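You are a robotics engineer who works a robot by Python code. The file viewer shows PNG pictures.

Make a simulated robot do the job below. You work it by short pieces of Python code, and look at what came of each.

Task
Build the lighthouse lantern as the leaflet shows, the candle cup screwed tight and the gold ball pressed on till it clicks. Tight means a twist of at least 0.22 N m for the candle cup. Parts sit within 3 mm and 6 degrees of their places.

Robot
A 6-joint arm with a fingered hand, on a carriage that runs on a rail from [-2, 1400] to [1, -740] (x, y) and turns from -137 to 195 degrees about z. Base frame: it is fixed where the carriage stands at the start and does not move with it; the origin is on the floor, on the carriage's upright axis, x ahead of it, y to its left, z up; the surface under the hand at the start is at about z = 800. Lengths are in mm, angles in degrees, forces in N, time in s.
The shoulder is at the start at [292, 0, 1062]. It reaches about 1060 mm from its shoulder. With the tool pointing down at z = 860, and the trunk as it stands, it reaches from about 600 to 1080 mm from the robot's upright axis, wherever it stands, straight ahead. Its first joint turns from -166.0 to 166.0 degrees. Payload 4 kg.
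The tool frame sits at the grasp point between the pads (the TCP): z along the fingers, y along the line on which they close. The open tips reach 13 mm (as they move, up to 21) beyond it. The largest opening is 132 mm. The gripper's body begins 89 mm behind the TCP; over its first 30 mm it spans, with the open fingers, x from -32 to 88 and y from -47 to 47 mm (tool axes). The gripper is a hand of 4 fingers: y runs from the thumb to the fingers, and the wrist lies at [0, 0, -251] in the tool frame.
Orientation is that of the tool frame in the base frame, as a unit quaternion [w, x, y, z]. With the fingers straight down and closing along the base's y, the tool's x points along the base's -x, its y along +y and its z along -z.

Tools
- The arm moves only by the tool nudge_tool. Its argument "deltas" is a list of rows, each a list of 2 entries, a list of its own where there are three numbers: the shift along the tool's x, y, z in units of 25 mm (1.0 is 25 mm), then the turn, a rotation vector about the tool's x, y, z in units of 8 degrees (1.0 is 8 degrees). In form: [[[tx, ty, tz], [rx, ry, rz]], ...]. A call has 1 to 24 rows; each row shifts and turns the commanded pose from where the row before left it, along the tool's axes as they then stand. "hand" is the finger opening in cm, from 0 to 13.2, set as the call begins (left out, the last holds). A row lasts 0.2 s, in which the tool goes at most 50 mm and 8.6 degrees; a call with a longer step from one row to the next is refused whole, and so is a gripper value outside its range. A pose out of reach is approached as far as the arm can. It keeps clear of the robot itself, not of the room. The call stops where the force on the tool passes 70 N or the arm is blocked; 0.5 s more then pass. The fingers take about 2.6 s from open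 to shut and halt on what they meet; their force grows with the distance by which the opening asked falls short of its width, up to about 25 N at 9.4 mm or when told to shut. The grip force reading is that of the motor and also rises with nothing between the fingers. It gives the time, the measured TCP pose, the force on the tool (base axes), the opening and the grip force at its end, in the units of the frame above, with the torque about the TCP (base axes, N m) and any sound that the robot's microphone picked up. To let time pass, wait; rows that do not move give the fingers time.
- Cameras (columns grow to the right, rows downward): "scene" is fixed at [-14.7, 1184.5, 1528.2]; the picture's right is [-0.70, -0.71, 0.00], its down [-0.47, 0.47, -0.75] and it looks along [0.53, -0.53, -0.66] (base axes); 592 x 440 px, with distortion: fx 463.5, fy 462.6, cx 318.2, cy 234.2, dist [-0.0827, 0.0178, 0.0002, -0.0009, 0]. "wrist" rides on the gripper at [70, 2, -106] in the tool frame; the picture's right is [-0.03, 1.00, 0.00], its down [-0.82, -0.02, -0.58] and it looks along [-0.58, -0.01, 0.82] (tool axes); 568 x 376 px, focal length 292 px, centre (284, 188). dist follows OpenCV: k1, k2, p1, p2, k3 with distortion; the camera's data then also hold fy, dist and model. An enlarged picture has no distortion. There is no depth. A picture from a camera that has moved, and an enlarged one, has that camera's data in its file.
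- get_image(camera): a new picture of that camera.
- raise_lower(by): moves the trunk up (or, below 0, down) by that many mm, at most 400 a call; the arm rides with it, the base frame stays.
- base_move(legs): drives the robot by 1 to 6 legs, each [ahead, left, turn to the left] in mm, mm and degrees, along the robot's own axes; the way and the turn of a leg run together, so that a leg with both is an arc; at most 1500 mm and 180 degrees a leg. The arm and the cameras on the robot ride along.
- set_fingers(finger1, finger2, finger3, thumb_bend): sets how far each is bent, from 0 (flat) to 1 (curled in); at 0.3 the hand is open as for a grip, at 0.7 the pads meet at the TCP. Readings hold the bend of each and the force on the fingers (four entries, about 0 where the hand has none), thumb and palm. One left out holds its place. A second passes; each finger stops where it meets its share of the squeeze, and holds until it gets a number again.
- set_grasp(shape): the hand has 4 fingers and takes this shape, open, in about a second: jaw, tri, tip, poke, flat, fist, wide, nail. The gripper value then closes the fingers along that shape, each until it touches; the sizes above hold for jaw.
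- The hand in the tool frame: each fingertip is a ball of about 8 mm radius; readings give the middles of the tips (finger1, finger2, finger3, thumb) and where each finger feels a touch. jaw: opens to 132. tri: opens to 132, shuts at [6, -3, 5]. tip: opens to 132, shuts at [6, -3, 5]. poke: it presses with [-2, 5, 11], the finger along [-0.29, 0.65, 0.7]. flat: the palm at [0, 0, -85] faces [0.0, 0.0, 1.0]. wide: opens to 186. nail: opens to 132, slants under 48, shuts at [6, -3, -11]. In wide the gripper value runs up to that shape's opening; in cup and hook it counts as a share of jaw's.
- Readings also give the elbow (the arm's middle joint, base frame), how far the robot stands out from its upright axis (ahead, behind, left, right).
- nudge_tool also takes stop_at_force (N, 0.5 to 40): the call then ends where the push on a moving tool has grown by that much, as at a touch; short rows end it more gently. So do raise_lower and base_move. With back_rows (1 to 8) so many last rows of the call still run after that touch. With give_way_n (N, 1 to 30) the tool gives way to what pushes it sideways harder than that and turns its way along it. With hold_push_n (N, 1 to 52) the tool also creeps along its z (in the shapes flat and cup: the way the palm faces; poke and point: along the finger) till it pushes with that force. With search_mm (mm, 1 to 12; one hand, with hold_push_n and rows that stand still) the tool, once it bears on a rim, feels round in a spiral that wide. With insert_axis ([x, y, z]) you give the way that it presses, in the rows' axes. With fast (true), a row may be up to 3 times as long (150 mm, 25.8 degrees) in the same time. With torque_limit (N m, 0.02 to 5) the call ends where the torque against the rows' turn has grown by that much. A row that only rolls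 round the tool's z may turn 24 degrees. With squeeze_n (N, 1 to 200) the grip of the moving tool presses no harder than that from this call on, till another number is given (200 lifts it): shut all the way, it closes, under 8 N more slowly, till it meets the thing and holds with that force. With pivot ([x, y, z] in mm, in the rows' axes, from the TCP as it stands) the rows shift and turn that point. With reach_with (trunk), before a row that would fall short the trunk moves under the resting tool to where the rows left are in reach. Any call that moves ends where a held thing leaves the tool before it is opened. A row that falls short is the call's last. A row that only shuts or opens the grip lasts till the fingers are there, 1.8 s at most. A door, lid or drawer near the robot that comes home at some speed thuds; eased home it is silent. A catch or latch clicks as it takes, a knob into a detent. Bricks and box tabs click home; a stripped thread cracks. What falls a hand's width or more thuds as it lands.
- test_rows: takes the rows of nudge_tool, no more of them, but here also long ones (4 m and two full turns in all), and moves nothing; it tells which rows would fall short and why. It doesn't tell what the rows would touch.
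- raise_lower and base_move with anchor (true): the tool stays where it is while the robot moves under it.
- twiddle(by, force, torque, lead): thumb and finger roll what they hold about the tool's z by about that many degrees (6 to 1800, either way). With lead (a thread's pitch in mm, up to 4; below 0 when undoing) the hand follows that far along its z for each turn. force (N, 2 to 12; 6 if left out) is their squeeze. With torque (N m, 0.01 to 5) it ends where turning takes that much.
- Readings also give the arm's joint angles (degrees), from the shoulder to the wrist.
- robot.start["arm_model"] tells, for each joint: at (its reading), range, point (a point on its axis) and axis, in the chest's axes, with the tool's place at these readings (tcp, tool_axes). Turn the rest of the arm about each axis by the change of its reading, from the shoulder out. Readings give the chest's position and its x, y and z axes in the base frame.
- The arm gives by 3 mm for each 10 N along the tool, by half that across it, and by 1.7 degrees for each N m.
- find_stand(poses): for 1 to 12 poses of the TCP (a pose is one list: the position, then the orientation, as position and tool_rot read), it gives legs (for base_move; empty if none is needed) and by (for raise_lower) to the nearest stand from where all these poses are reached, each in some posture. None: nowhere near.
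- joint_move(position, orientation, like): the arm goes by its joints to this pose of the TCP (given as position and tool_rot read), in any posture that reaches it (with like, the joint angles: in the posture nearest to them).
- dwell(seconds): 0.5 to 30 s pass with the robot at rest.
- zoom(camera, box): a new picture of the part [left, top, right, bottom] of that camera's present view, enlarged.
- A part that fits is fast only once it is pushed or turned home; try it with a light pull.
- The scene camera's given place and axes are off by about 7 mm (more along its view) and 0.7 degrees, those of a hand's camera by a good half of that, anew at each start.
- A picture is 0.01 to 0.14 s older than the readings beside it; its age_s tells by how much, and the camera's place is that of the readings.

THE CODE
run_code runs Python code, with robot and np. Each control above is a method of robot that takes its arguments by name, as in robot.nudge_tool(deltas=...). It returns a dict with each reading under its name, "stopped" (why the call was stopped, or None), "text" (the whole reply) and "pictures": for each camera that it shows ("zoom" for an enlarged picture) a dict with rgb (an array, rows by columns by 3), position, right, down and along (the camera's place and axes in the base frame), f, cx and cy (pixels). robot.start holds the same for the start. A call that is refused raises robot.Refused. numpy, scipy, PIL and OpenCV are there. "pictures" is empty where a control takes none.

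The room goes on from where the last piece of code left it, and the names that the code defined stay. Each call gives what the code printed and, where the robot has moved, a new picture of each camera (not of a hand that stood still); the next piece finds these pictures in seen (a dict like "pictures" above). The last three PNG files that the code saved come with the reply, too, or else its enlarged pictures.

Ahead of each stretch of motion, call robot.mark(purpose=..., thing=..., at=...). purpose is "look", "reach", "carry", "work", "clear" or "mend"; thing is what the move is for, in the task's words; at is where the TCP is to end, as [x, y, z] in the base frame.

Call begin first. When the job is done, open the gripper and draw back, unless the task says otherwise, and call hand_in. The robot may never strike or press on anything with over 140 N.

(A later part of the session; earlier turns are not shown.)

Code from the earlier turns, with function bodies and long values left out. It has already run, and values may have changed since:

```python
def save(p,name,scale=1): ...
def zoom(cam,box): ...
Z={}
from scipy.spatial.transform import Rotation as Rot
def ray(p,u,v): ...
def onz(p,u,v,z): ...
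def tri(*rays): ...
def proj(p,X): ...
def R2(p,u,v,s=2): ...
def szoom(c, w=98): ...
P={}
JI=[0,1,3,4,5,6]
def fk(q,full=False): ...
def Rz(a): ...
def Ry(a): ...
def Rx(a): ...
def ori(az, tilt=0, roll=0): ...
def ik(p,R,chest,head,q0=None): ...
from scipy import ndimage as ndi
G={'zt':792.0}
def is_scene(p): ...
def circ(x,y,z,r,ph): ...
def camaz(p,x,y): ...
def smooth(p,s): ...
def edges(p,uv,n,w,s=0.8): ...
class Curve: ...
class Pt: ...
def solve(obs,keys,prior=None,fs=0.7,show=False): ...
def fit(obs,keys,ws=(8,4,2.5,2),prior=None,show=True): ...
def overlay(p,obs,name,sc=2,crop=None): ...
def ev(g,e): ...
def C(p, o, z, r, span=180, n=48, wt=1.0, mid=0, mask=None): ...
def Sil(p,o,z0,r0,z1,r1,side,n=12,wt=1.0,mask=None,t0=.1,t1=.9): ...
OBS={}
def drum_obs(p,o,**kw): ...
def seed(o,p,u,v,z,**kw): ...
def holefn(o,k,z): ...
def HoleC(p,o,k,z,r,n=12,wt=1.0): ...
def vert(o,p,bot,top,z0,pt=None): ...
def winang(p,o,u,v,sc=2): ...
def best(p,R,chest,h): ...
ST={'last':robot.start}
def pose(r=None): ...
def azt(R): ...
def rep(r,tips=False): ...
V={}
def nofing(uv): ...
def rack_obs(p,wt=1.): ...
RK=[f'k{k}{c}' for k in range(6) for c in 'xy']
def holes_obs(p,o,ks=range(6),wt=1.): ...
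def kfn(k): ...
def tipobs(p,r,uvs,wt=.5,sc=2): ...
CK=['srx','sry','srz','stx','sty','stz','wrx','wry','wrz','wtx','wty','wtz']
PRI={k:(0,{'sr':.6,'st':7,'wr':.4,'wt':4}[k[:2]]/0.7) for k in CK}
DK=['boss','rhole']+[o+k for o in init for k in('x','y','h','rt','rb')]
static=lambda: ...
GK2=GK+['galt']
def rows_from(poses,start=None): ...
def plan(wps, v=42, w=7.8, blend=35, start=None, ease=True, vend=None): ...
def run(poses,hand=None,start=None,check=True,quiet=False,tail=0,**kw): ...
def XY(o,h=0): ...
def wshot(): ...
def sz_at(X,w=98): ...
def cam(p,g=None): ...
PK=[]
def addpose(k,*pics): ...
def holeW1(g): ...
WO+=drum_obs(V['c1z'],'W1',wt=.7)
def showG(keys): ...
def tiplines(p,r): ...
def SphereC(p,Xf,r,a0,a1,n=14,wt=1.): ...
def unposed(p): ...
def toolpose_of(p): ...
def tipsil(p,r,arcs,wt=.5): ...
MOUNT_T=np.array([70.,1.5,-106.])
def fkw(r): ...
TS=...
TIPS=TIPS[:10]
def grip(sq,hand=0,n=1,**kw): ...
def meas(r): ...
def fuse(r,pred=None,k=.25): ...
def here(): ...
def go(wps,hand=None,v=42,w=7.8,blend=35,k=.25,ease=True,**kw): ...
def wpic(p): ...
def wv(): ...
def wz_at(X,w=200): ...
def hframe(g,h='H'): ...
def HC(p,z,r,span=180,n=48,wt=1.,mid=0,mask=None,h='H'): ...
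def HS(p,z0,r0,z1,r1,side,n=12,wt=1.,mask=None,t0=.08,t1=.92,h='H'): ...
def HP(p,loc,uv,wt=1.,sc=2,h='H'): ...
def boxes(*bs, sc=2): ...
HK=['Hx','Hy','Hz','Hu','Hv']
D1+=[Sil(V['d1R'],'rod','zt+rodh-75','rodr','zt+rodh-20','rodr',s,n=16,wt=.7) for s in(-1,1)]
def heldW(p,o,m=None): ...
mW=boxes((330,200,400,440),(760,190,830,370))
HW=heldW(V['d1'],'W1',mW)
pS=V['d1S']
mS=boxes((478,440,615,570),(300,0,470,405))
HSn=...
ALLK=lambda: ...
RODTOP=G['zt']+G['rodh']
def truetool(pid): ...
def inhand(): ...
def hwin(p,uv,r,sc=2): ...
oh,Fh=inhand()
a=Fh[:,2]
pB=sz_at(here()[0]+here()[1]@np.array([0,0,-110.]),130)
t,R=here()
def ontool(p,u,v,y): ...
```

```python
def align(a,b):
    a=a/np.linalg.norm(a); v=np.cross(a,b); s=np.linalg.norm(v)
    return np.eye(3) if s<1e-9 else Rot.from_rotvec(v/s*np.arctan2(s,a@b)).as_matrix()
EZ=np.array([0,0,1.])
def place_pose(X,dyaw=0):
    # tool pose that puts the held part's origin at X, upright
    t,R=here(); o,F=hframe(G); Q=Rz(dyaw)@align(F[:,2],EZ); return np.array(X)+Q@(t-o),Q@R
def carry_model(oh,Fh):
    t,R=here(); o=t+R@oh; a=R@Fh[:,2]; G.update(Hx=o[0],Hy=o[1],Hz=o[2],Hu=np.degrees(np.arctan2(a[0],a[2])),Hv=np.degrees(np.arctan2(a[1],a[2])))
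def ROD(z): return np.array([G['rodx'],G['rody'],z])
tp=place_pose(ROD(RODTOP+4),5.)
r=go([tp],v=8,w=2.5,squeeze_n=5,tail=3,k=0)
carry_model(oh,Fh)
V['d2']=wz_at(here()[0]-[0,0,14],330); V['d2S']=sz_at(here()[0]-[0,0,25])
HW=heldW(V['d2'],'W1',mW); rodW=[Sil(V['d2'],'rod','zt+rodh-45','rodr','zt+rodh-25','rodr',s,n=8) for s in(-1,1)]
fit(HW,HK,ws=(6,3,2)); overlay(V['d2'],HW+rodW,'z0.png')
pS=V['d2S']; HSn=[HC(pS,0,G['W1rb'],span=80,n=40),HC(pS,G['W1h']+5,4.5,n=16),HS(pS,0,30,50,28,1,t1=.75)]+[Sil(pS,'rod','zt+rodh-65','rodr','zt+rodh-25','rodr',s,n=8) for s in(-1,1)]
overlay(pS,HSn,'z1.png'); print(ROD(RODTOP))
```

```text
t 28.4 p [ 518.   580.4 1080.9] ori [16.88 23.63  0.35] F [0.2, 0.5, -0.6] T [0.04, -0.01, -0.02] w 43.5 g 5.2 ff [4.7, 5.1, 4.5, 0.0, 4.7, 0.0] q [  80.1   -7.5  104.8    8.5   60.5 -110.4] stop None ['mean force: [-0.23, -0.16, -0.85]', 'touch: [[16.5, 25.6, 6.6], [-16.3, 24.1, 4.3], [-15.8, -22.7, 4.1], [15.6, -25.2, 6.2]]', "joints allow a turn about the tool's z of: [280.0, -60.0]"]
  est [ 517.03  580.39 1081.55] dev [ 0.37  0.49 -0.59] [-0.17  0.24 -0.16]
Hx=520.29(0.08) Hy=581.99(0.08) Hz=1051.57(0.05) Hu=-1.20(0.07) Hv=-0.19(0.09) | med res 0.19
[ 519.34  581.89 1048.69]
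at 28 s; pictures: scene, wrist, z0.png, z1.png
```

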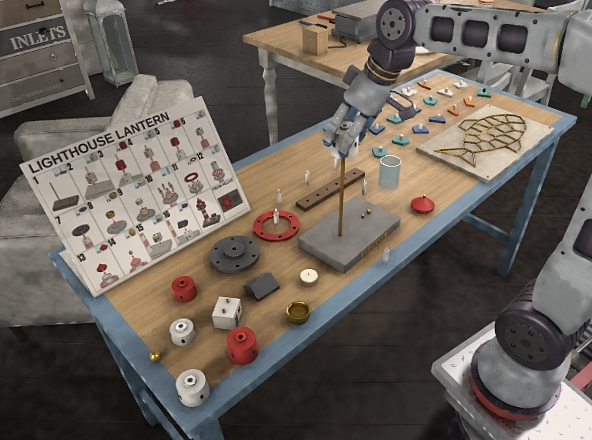

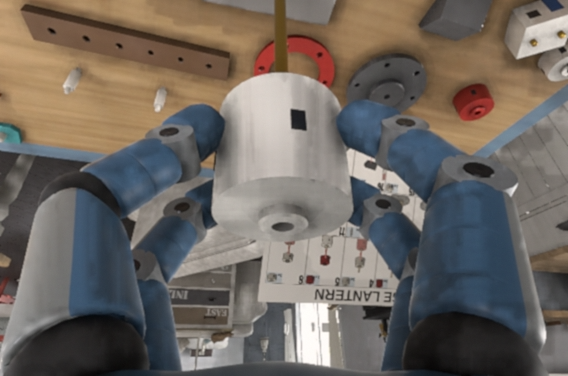

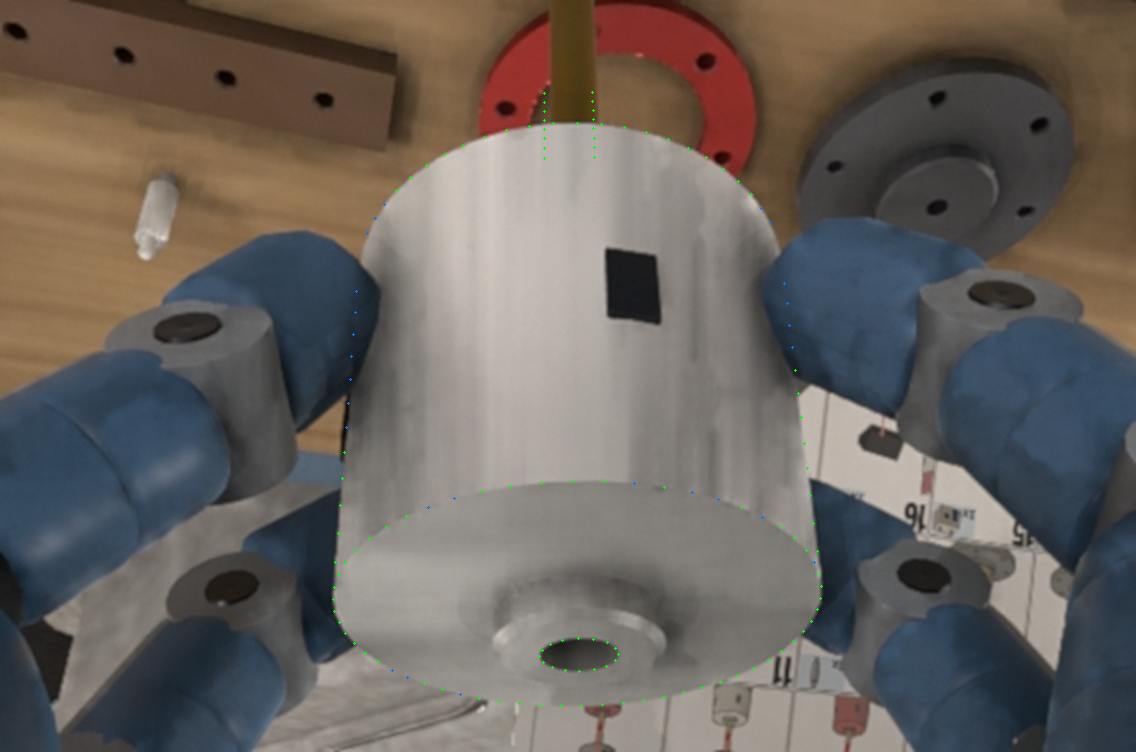

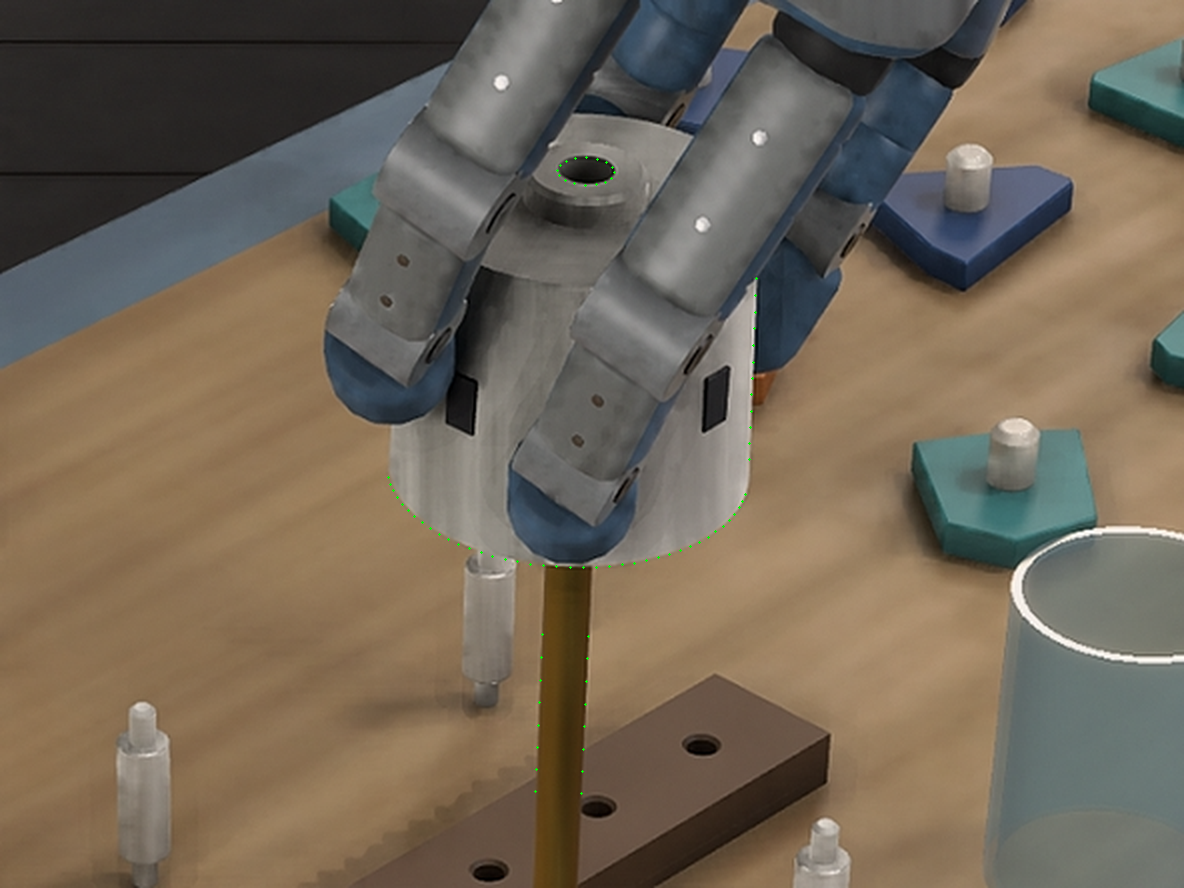

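```python
def newpid(*pics):
    ST['n']=ST.get('n',0)+1; k='v%d'%ST['n']
    for p in pics: p['pid']=k
    pr={}
    for i in range(6): G[f'{k}_{i}']=0.; pr[f'{k}_{i}']=(0,(.8 if i<3 else .12)/.7)
    return k,pr
def joint(obs,k,pr,keys=HK,ws=(4,2.5,2),adopt=True):
    fit(obs,keys+list(pr),ws=ws,prior=pr)
    if adopt: ST['est']=truetool(k)
V['d2T']=wpic(zoom('wrist',[160,0,400,159]))
k,pr=newpid(V['d2'],V['d2T'])
rodW=[Sil(V['d2T'],'rod','zt+rodh-100','rodr','zt+rodh-40','rodr',s,n=16) for s in(-1,1)]
joint(HW+rodW+HSn[:3],k,pr)
overlay(V['d2T'],rodW,'z0.png')
oh,Fh=inhand(); print(oh,Fh[:,2])
```

```text
Hx=520.55(0.14) Hy=581.43(0.13) Hz=1051.55(0.15) Hu=-1.18(0.12) Hv=-0.09(0.13) v1_0=0.27(0.23) v1_1=-0.34(0.35) v1_2=0.08(0.23) v1_3=-0.12(0.11) v1_4=0.02(0.10) v1_5=-0.01(0.12) | med res 0.21
[ 8.83  0.38 28.88] [-0.39  0.01 -0.92]
at 28 s; pictures: z0.png
```

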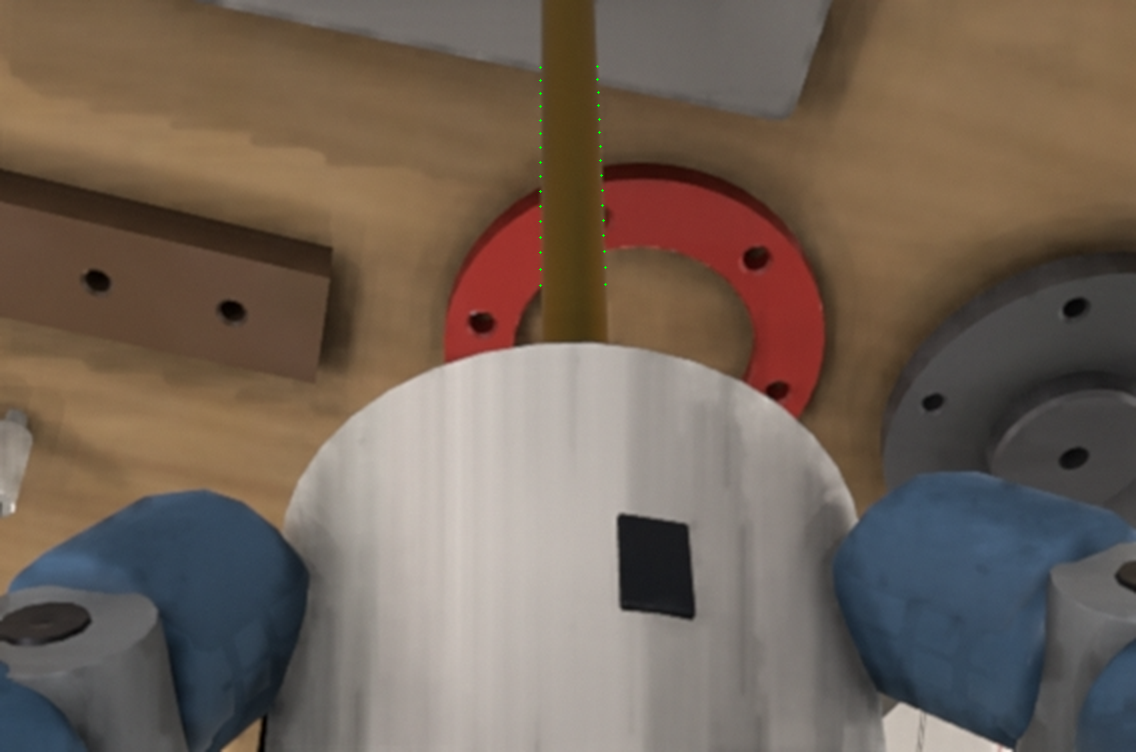

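```python
a=place_pose(ROD(RODTOP)); b=(a[0]-[0,0,58],a[1])
robot.mark(purpose='carry',thing='largest white drum',at=[G['rodx'],G['rody'],G['zt']+57])
r=go([a,b],v=6,blend=1,stop_at_force=4,tail=2,k=0)
save(sz_at(here()[0]+[0,0,10]),'z0.png',2)
```

```text
t 31.7 p [ 516.7  581.7 1020.8] ori [16.78 22.71  0.62] F [-0.7, -0.2, -0.2] T [0.04, 0.0, 0.03] w 42.9 g 5.4 ff [4.3, 5.2, 4.7, 0.0, 5.0, 0.0] q [  80.    -6.2  112.5    9.2   52.7 -111.8] stop None ['mean force: [-0.26, -0.15, -0.84]', 'touch: [[16.0, 26.3, 7.7], [-16.1, 23.6, 3.9], [-16.1, -23.0, 4.0], [16.2, -24.7, 6.0]]', "joints allow a turn about the tool's z of: [280.0, -60.0]"]
  est [ 516.7   580.38 1020.74] dev [0.59 1.39 0.22] [ 0.09  0.02 -0.21]
at 32 s; pictures: scene, wrist, z0.png
```

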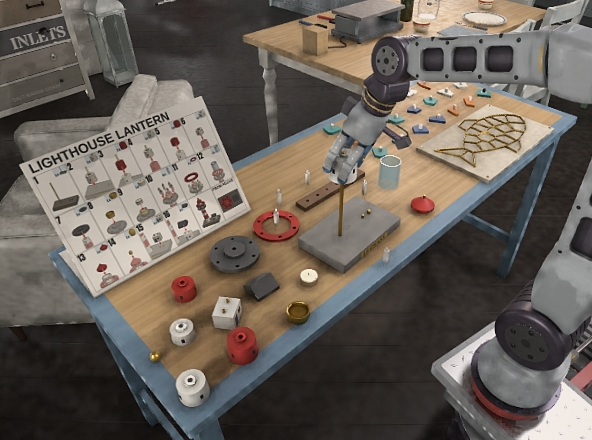

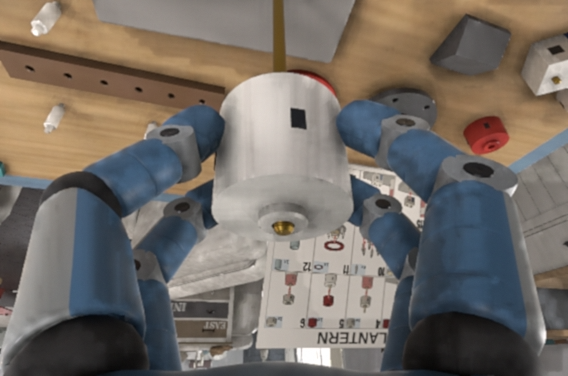

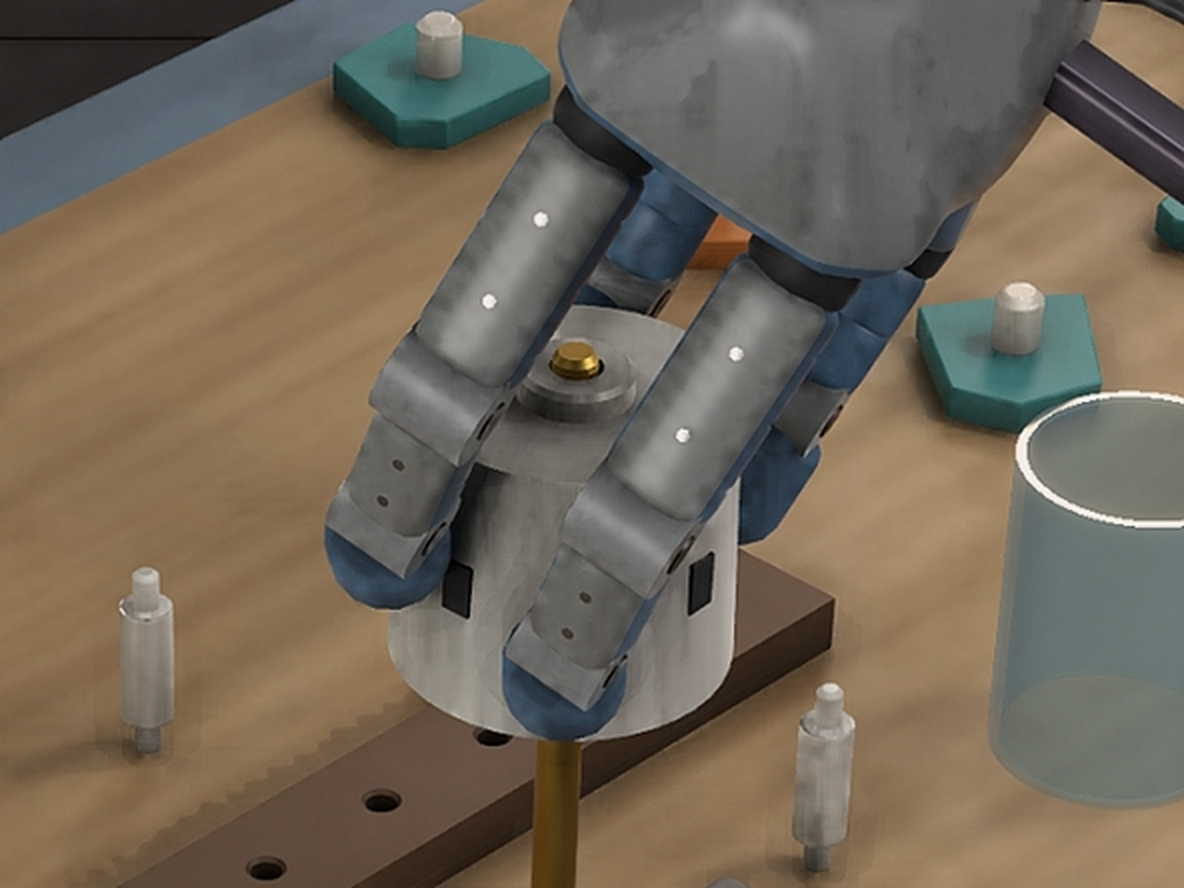

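```python
t,R=here(); piv=t+R@(oh+Fh[:,2]*25); R2_=ori(azt(R)[0],30,azt(R)[2]); 
tp=piv-[0,0,60]+R2_@(R.T@(t-piv))
r=go([(tp,R2_)],v=8,w=1,squeeze_n=3,stop_at_force=5,tail=2,k=0)
save(sz_at(here()[0]+[0,0,40],120),'z0.png',2)
```

```text
t 34.9 p [516.7 582.  961.3] ori [17.17 29.62  0.58] F [-0.7, 0.9, 1.5] T [-0.08, 0.09, -0.03] w 44.1 g 3.2 ff [3.4, 4.0, 2.8, 0.0, 4.2, 0.1] q [  81.5   -7.   124.9   17.5   35.2 -121.2] stop None ['mean force: [0.26, 0.45, 1.27]', 'touch: [[15.9, 26.7, 6.3], [-15.5, 25.1, 3.0], [-15.3, -23.6, 4.3], [16.5, -24.1, 7.6]]', "joints allow a turn about the tool's z of: [290.0, -50.0]"]
  est [516.1  580.2  960.32] dev [0.49 0.75 0.3 ] [-0.05  0.3   0.11]
at 35 s; pictures: scene, wrist, z0.png
```

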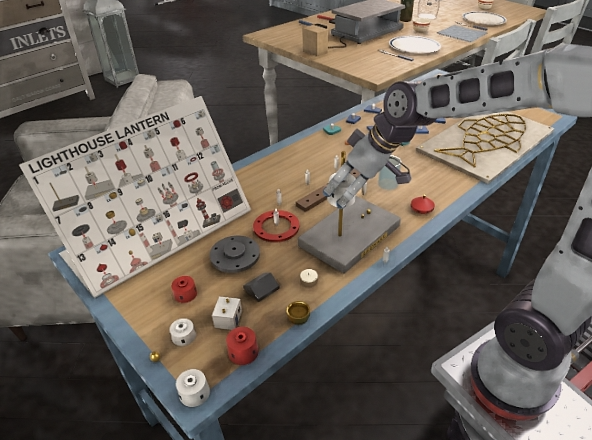

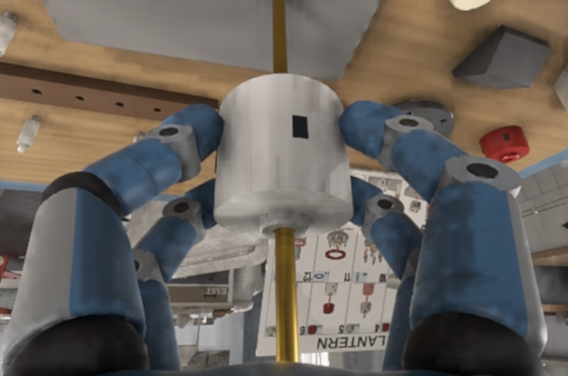

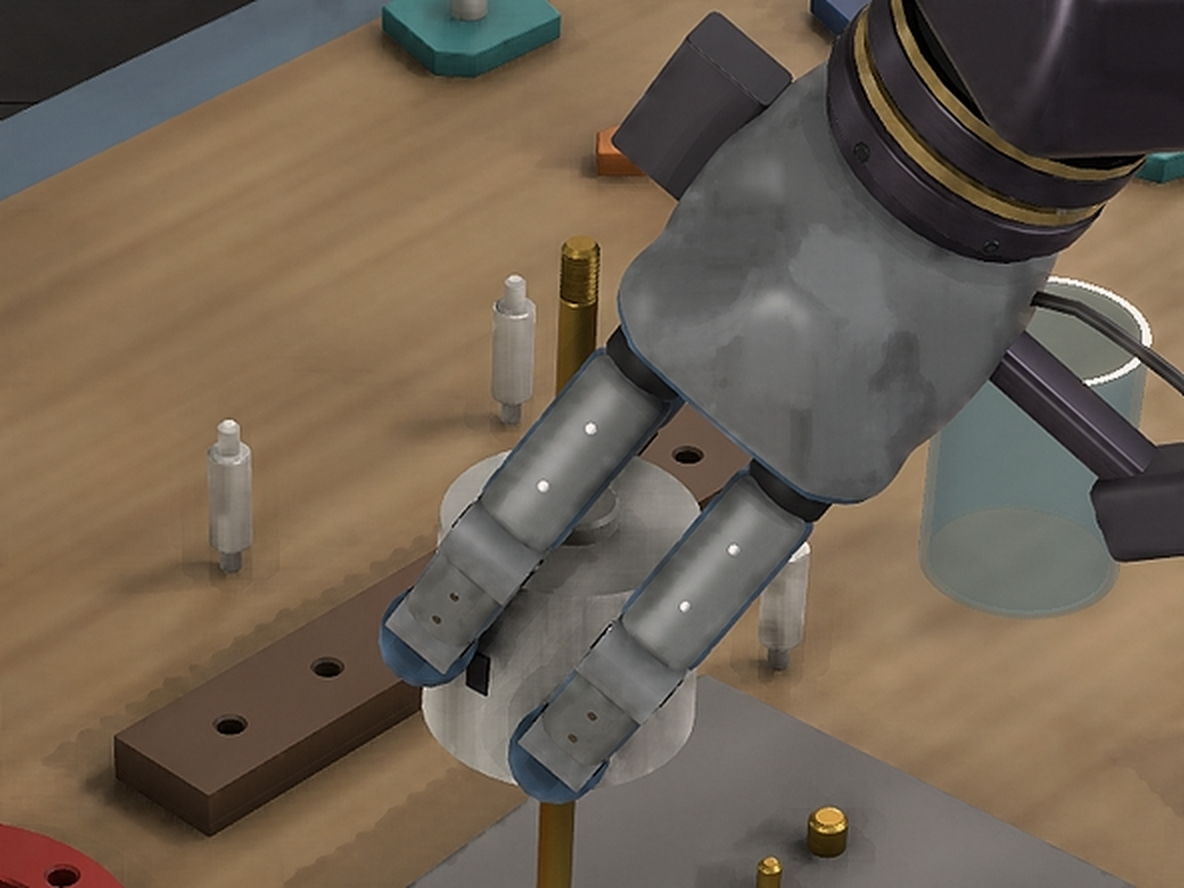

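```python
t,R=here()
r=go([(t-[0,0,107],R)],v=10,stop_at_force=4,k=0)
V['e1']=wv(); save(sz_at(ROD(850)),'z0.png',2)
```

```text
t 40.3 p [516.2 580.4 856.4] ori [16.97 29.76  0.73] F [0.3, 0.5, 2.5] T [-0.04, 0.05, 0.01] w 44.6 g 2.8 ff [3.7, 4.2, 2.7, 0.1, 4.0, 0.0] q [  81.6    1.2  134.8   33.2   18.7 -138.5] stop stopped in row 13: the force on the tool changed by as much as was asked; the commanded pose now lies on the row's line, as far along as the tool got ['touch: [[16.3, 26.9, 7.1], [-16.1, 24.5, 4.4], [-15.8, -23.1, 4.5], [15.9, -25.2, 7.7]]', "joints allow a turn about the tool's z of: [310.0, -30.0]", "stopped in row 13: the force on the tool changed by as much as was asked; the commanded pose now lies on the row's line, as far along as the tool got"]
  est [516.28 580.66 856.62] wanted [516.1  580.2  853.32]
at 40 s; pictures: scene, wrist, z0.png
```

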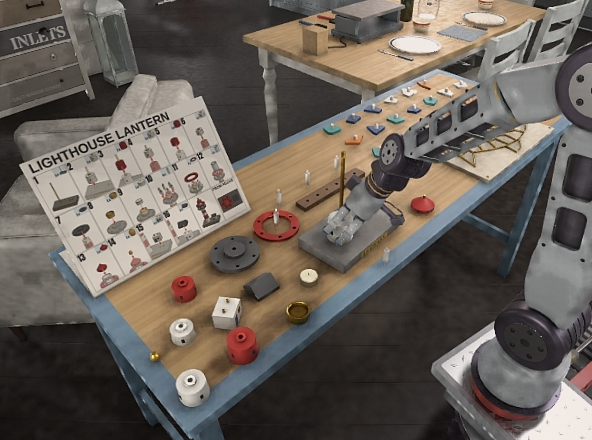

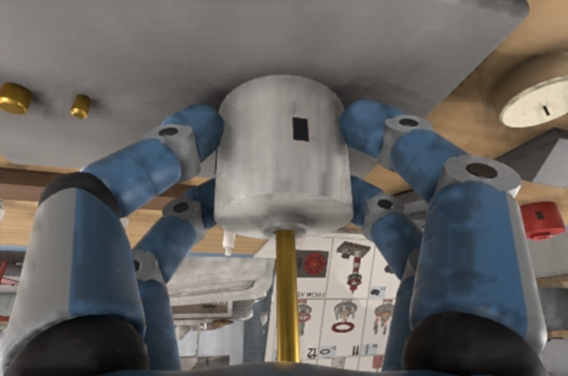

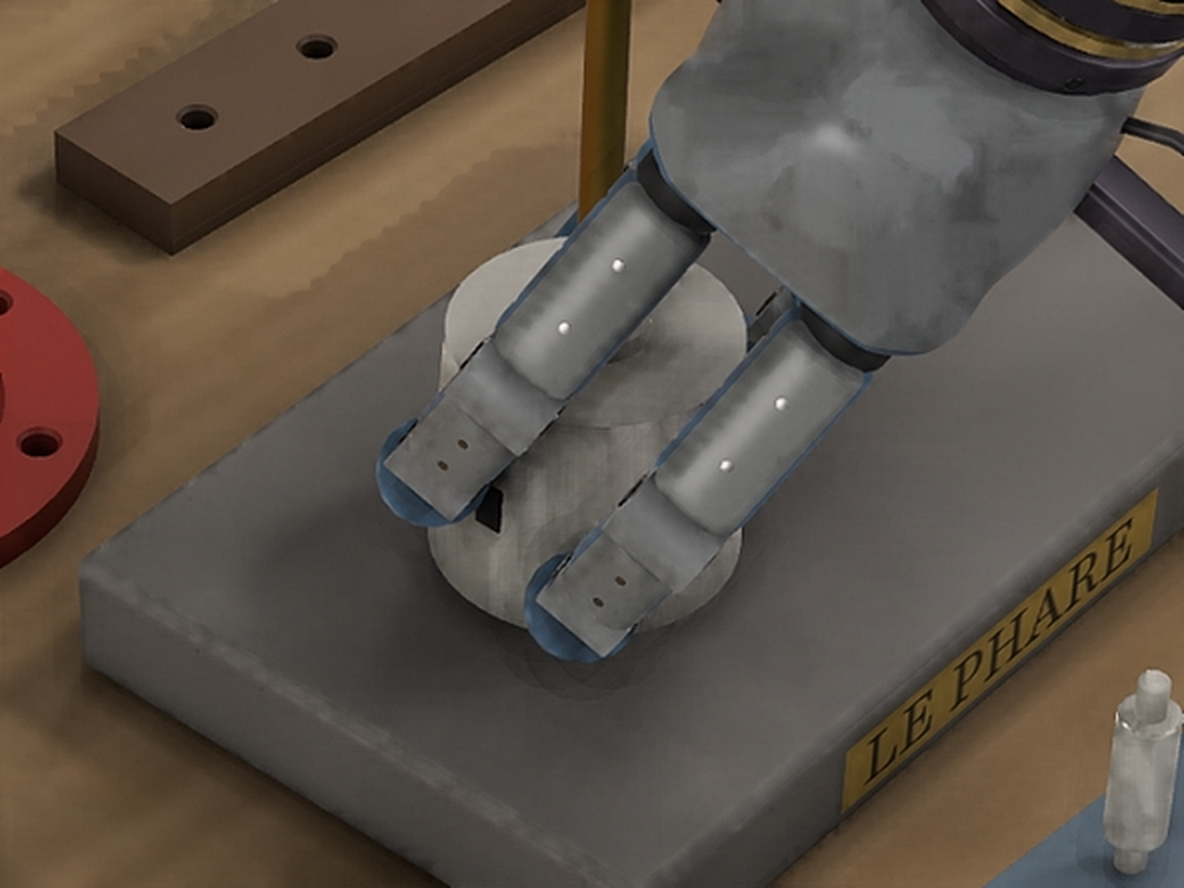

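```python
def chest(): 
    r=ST['last']; A=np.array(r['chest axes']); return np.array(r['chest position']),np.degrees(np.arctan2(A[0,1],A[0,0]))
def jpath(pl,q=None,show=True):
    c,h=chest(); q=np.array(ST['last']['joint angles'])[JI] if q is None else q; out=[]
    for p,R in pl:
        q,e=ik(p,R,c,h,q); out.append(np.r_[q,e])
    out=np.array(out)
    if show: print('end',out[-1].round(0),'min|J6|',np.abs(out[:,4]).min().round(0),'J5',out[:,3].min().round(0),out[:,3].max().round(0),'J7',out[:,5].min().round(0),out[:,5].max().round(0),'max step',np.abs(np.diff(out[:,:6],axis=0)).max(0).round(0) if len(out)>1 else 0,'err',out[:,6].max().round(1),'rows',len(out))
    return out
t,R=here()
for az,tl in[(20,34),(20,30),(10,33),(0,33)]:
    Rg=ori(az,tl); g_=XY('R2',22)-Rg@np.array([0,0,5.5])
    pl=plan([(t-R[:,2]*115,R),(g_+[0,-20,110],Rg),(g_+[0,0,55],Rg),(g_,Rg)],start=here()); o=jpath(pl)
    Rg=ori(az-8,tl); g_=XY('W3',21)-Rg@np.array([0,0,5.5])
    pl=plan([(t-R[:,2]*115,R),(g_+[0,-20,110],Rg),(g_+[0,0,55],Rg),(g_,Rg)],start=here()); o=jpath(pl)
```

```text
end [ 27.  13. 127. -61.  20.  -2.   0.] min|J6| 20.0 J5 -61.0 29.0 J7 -135.0 -2.0 max step [ 8.  5.  3.  9.  6. 13.] err 0.0 rows 16
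end [ 16.  24. 109. -51.  34.   1.   0.] min|J6| 22.0 J5 -51.0 29.0 J7 -135.0 1.0 max step [ 9.  6.  5.  9.  6. 15.] err 0.0 rows 18
end [ 28.  13. 125. -45.  22. -19.   0.] min|J6| 21.0 J5 -45.0 29.0 J7 -135.0 -19.0 max step [ 8.  5.  3.  7.  6. 12.] err 0.0 rows 16
end [ 18.  25. 107. -41.  35.  -9.   0.] min|J6| 22.0 J5 -41.0 29.0 J7 -135.0 -9.0 max step [ 9.  6.  5.  8.  6. 15.] err 0.0 rows 18
end [ 24.  15. 124. -56.  28.   3.   0.] min|J6| 21.0 J5 -56.0 29.0 J7 -135.0 3.0 max step [ 8.  5.  3.  9.  6. 16.] err 0.0 rows 16
end [ 15.  27. 105. -46.  42.   6.   0.] min|J6| 22.0 J5 -46.0 29.0 J7 -135.0 6.0 max step [ 9.  6.  6. 10.  6. 18.] err 0.0 rows 18
end [ 22.  17. 121. -53.  35.  10.   0.] min|J6| 21.0 J5 -53.0 29.0 J7 -135.0 10.0 max step [ 9.  5.  4. 11.  6. 19.] err 0.0 rows 16
end [ 14.  29. 101. -44.  49.  12.   0.] min|J6| 22.0 J5 -44.0 29.0 J7 -135.0 12.0 max step [10.  6.  6. 12.  6. 20.] err 0.0 rows 18
at 40 s; pictures: none, as the robot has not moved
```

```python
def go(wps,hand=None,v=42,w=7.8,blend=35,k=.25,ease=True,lead=0,**kw):
    st=here(); pl=[st]*lead+plan(wps,v,w,blend,start=st,ease=ease); r=run(pl,hand,start=st,**kw)
    if r['stopped'] or 'hold_push_n' in kw or 'give_way_n' in kw: fuse(r); print('  est',ST['est'][0],'wanted',pl[-1][0])
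    else: fuse(r,pl[-1],k); print('  est',ST['est'][0],'dev',*ST['dev'])
    return r
def rep(r,tips=False):
    ST['last']=r; p,R=pose(r)
    extra=[l[:170] for l in r['text'].split('\n') if l and not any(l.startswith(k) for k in ('t:','position','tool_rot','contact_force','wrist_torque','width','gripper_force','shape','bend','finger forces','fingertips','joint angles','elbow','trunk travel','robot x','stands out','chest','joints allow','touch'))]
    print('t',r['t'],'p',p,'ori',azt(R),'F',r['contact_force'],'T',r['wrist_torque'],'w',r['width'],'ff',r['finger forces'],'q',np.array(r['joint angles'])[JI],extra)
    if tips: print('  tips',r['fingertips'],'touch',r.get('touch'))
    return r
def chain(segs,hand=None,lead=0,k=.25,v=42,w=7.8,blend=35,**kw):
    # one flowing path, split into calls where the mark changes; segs: [(mark kwargs,[waypoints])]
    st=here(); wps=sum([s[1] for s in segs],[]); pl=plan(wps,v,w,blend,start=st); i0=0; prev=st
    for j,(m,ws_) in enumerate(segs):
        i1=len(pl) if j==len(segs)-1 else int(np.argmin([np.linalg.norm(p-ws_[-1][0]) for p,R in pl]))+1
        part=([st]*lead if j==0 else [])+pl[i0:i1]
        robot.mark(at=np.array(m.get('at',pl[i1-1][0])).tolist(),purpose=m['purpose'],thing=m['thing'])
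        r=run(part,m.get('hand',hand if j==0 else None),start=prev,**kw); prev=pl[i1-1]; i0=i1
        if r['stopped']: fuse(r); return r
    fuse(r,pl[-1],k); print('  est',ST['est'][0],'dev',*ST['dev']); return r
ST['est']=(np.array([516.1,580.2,856.4]),ori(*azt(R2_)))
t,R=here(); Rg=ori(20,33); g_=XY('R2',22)-Rg@np.array([0,0,5.5])
r=chain([(dict(purpose='clear',thing='largest white drum'),[(t-R[:,2]*115,R)]),(dict(purpose='reach',thing='large red drum',at=g_),[(g_+[0,-25,115],Rg),(g_+[0,0,52],Rg)])],hand=74,lead=3)
V['f1']=wz_at(XY('R2',30),260); o=drum_obs(V['f1'],'R2'); overlay(V['f1'],o,'z0.png')
def tower_obs(p,o,z0):
    G[o+'x'],G[o+'y']=G['rodx'],G['rody']; G[o+'z']=z0
    return [C(p,o,f'{o}z+{o}h',o+'rt',span=120),C(p,o,f'{o}z',o+'rb',span=70,n=24)]+[Sil(p,o,f'{o}z',o+'rb',f'{o}z+{o}h',o+'rt',s) for s in(-1,1)]
G.update(T1h=G['W1h'],T1rt=G['W1rt'],T1rb=G['W1rb'])
pS=sz_at(ROD(870)); o=tower_obs(pS,'T1',G['zt']+G['baseh'])+[Sil(pS,'rod','zt+baseh+60','rodr','zt+baseh+140','rodr',s) for s in(-1,1)]; overlay(pS,o,'z1.png')
```

```text
t 43.2 p [469.5 568.2 941.1] ori [16.94 29.85  0.61] F [-0.3, -0.2, 1.3] T [-0.01, 0.03, 0.02] w 73.1 ff [0.0, 0.0, 0.0, 0.1, 0.0, 0.0] q [  84.4  -12.5  133.    21.1   33.4 -127.1] []
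t 45.9 p [438.3 926.1 876.7] ori [19.57 32.79  0.01] F [0.5, 0.0, 0.0] T [0.0, -0.04, -0.01] w 73.2 ff [0.1, 0.0, 0.0, 0.0, 0.1, 0.0] q [ 26.9   8.4 123.1 -41.9  26.  -22.8] []
  est [437.83 925.18 877.33] dev [ 0.36  1.29 -0.46] [-0.12  0.21 -0.33]
at 46 s; pictures: scene, wrist, z0.png, z1.png
```

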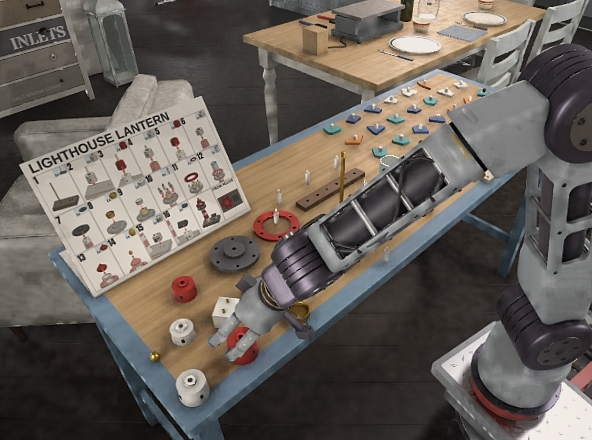

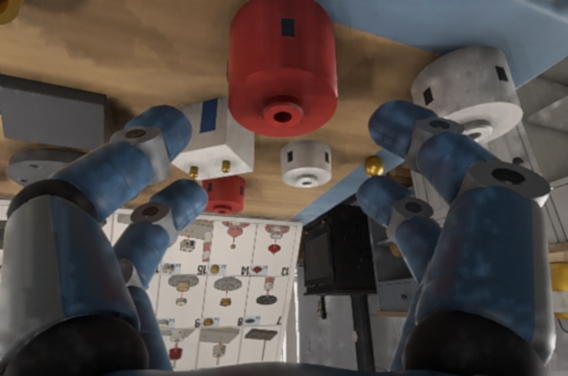

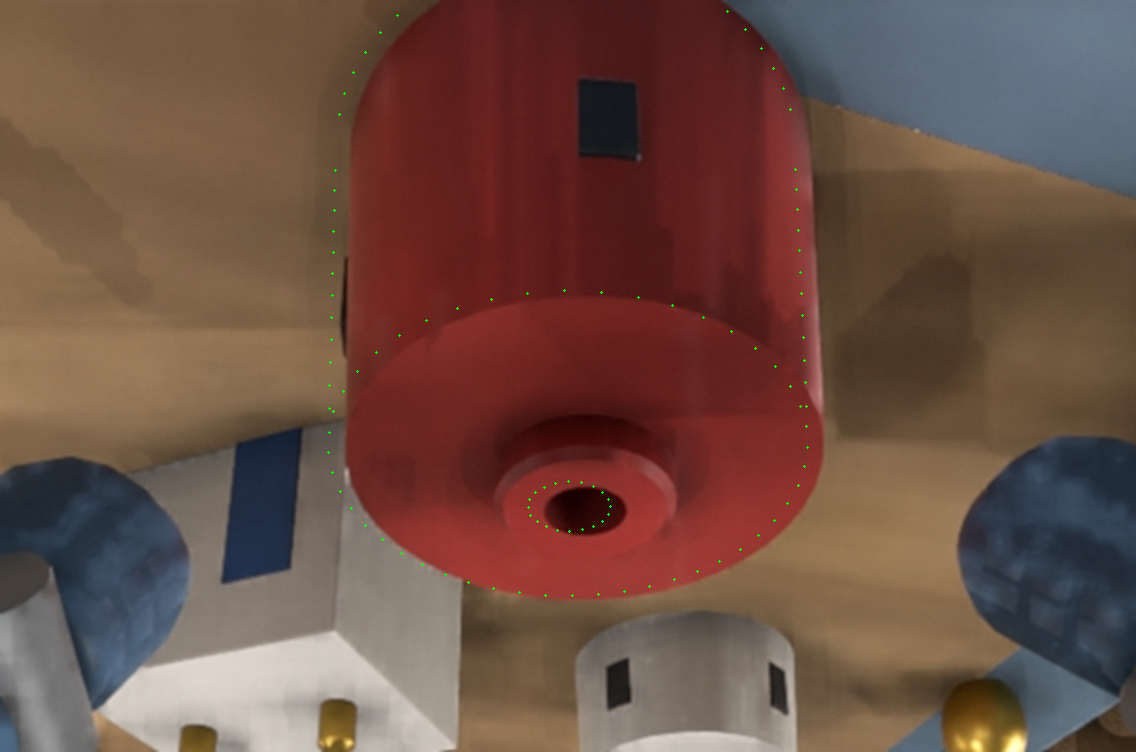

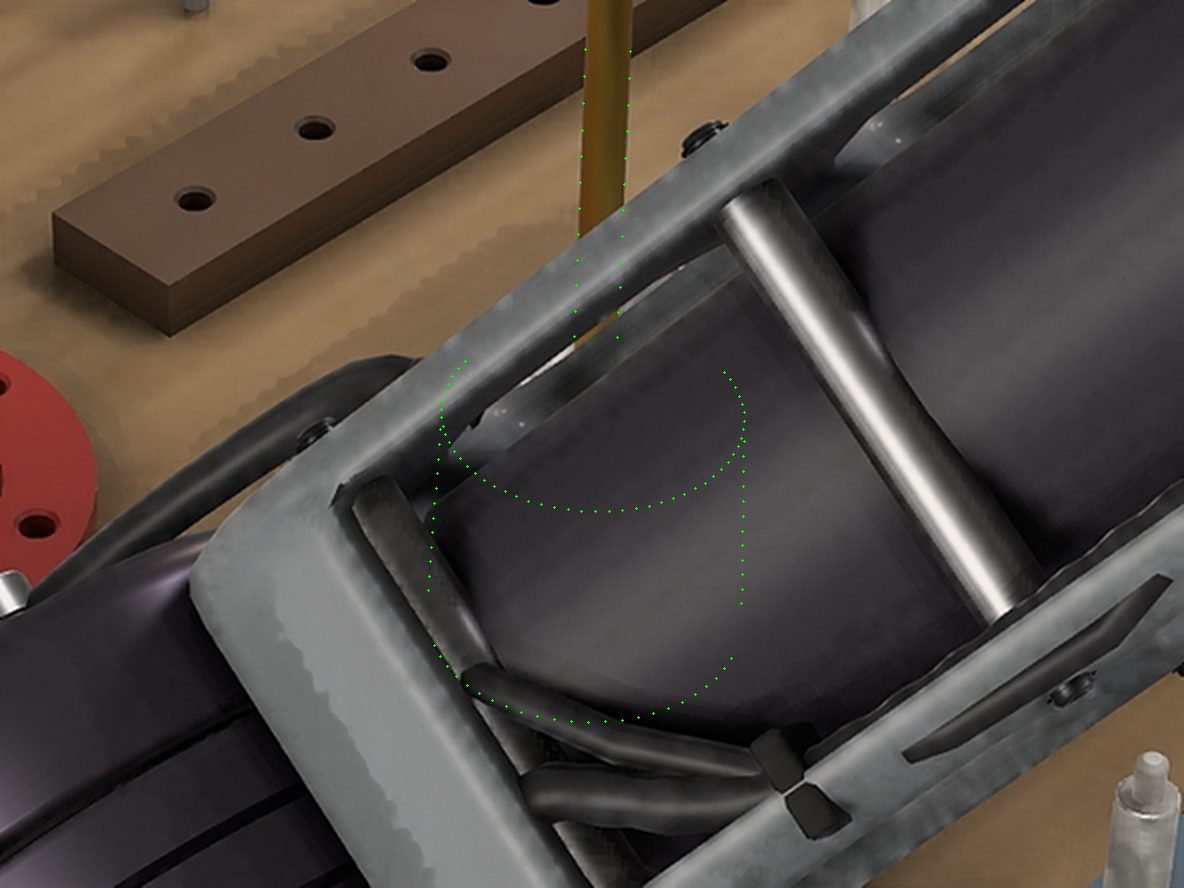

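```python
BIAS=[np.array([.86,1.3,.4]),np.array([.1,1.,-.6])]
def meas(r,raw=False):
    ps=[pose(r)]
    w=r['pictures'].get('wrist') or wshot(); ps.append(toolpose_of(w))
    return np.mean([a for a,b in ps],0)-(0 if raw else np.mean(BIAS,0)),Rot.from_matrix([b for a,b in ps]).mean().as_matrix()
def locate(obs,pics,keys=[],ws=(8,4,2.5,2)):
    k,pr=newpid(*pics); fit(obs,keys+list(pr),ws=ws,prior=pr); ST['est']=truetool(k)
    BIAS.append(meas(ST['last'],True)[0]-ST['est'][0]); print('  bias',BIAS[-1],'est',ST['est'][0],azt(ST['est'][1]))
o=drum_obs(V['f1'],'R2'); locate(o,[V['f1']])
robot.mark(purpose='reach',thing='large red drum',at=g_.tolist())
r=go([(g_+[0,0,30],Rg),(g_,Rg)],v=25,hand=66,k=0)
save(wv(),'z0.png',1)
r=grip(4.5,n=2)
```

```text
v2_0=0.34(0.16) v2_1=-1.57(0.28) v2_2=-0.34(0.16) v2_3=-0.08(0.07) v2_4=0.02(0.07) v2_5=-0.04(0.13) | med res 0.24
  bias [-0.08  2.68  0.09] est [438.17 923.47 876.9 ] [19.88 32.89 -0.07]
t 47.1 p [438.  928.9 826.1] ori [20.19 32.94  0.04] F [-0.1, 0.3, 0.1] T [-0.01, -0.01, -0.03] w 65.1 ff [0.0, 0.0, 0.0, 0.0, 0.0, 0.1] q [ 26.8  13.3 126.3 -56.   20.4  -7.8] []
  est [437.74 924.86 825.45] dev [-0.03  1.88  0.07] [0.02 0.06 0.16]
t 48.7 p [438.  928.7 826.2] ori [20.16 32.92 -0.07] F [0.7, -1.1, 0.8] T [-0.04, 0.05, -0.01] w 41.5 ff [3.6, 3.7, 3.3, 0.0, 4.2, 0.0] q [ 26.8  13.2 126.3 -55.8  20.5  -8. ] ['mean force: [0.1, -0.16, -0.15]']
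  tips [[18.6, 29.9, 4.9], [-17.6, 27.2, 4.9], [-17.5, -27.5, 4.4], [18.0, -29.0, 4.7]] touch [[15.4, 24.0, 7.4], [-16.1, 21.6, 3.9], [-15.7, -22.7, 4.0], [15.9, -24.7, 7.6]]
at 49 s; pictures: scene, wrist, z0.png
```

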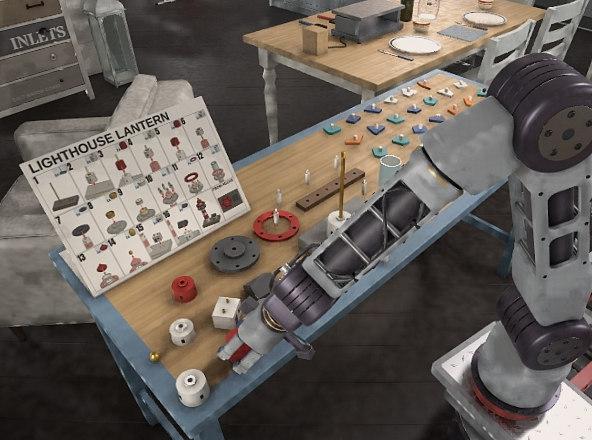

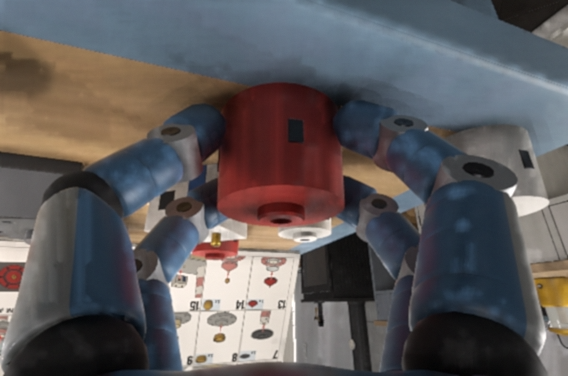

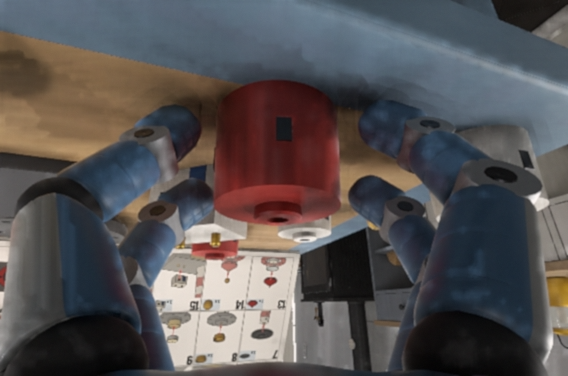

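```python
def setH(X): G.update(Hx=X[0],Hy=X[1],Hz=X[2],Hu=0,Hv=0)
def nonblue(p):
    a=p['rgb'].astype(float); m=(a[...,2]>1.18*a[...,0])&(a[...,2]>a[...,1]*1.04); m=ndi.binary_opening(m,iterations=2); m=ndi.binary_dilation(m,iterations=4)
    def f(uv):
        i=np.clip(uv[:,1].astype(int),0,m.shape[0]-1); j=np.clip(uv[:,0].astype(int),0,m.shape[1]-1); return ~m[i,j]
    return f
def drum_over_rod(o,zlo=100,zhi=40):
    t,R=here(); X,F=hframe(G); h=G[o+'h']
    pw=wz_at(X+[0,0,h*.3],320); pT=wpic(zoom('wrist',[160,0,400,159])); pS=sz_at(X+[0,0,5])
    HW=heldW(pw,o,nonblue(pw)); fit(HW,HK,ws=(10,6,3,2),show=False)
    rodW=[Sil(pT,'rod',f'zt+rodh-{zlo}','rodr',f'zt+rodh-{zhi}','rodr',s,n=16) for s in(-1,1)]
    m=nonblue(pS); HSn=[HC(pS,0,G[o+'rb'],span=80,n=40,mask=m),HC(pS,h+5,4.5,n=16,mask=m),HS(pS,0,G[o+'rb'],h,G[o+'rt'],1,t1=.7,mask=m)]
    rs=[Sil(pS,'rod','zt+rodh-65','rodr','zt+rodh-25','rodr',s,n=8) for s in(-1,1)]
    for c in rs: c.snap(3)
    print('scene rod res',[c.res(G,cam(pS)).mean().round(2) for c in rs])
    k,pr=newpid(pw,pT); joint(HW+rodW+HSn,k,pr,ws=(7,4,2.5,2))
    BIAS.append(meas(ST['last'],True)[0]-ST['est'][0]); print('bias',BIAS[-1],'off rod',hframe(G)[0]-ROD(RODTOP))
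    overlay(pw,HW,'z0.png'); overlay(pS,HSn+rs,'z1.png'); overlay(pT,rodW,'z2.png',sc=1); return pw,pS
setH(XY('R2')+here()[1]@np.array([0,1,0])); oh,Fh=inhand()
t0,R_=here(); tp=place_pose(ROD(RODTOP+8),-3.3)
robot.mark(purpose='carry',thing='large red drum',at=ROD(G['zt']+105).tolist())
r=go([(t0+[0,0,75],R_),(tp[0]+[-15,95,10],tp[1]),tp],blend=45,tail=2,k=0)
carry_model(oh,Fh); pw,pS=drum_over_rod('R2')
```

```text
t 52.0 p [ 517.6  583.8 1083.6] ori [16.96 33.04  0.13] F [-1.1, -0.1, -0.1] T [0.0, -0.03, 0.01] w 40.5 ff [2.9, 3.3, 3.4, 0.0, 2.9, 0.0] q [  81.6  -12.   111.5   13.7   49.9 -115.3] ['mean force: [0.26, -0.16, -0.58]']
  est [ 516.76  580.07 1083.3 ] dev [0.78 1.41 0.26] [0.09 0.02 0.27]
scene rod res [np.float64(0.26), np.float64(-0.06)]
Hx=515.16(0.19) Hy=582.61(0.19) Hz=1058.99(0.20) Hu=0.03(0.23) Hv=-2.49(0.31) v3_0=-1.16(0.32) v3_1=0.53(0.35) v3_2=0.58(0.33) v3_3=0.02(0.11) v3_4=0.11(0.17) v3_5=0.03(0.12) | med res 0.73
bias [ 2.35  2.46 -0.15] off rod [-4.18  0.71 10.3 ]
at 52 s; pictures: scene, wrist, z0.png, z1.png, z2.png
```

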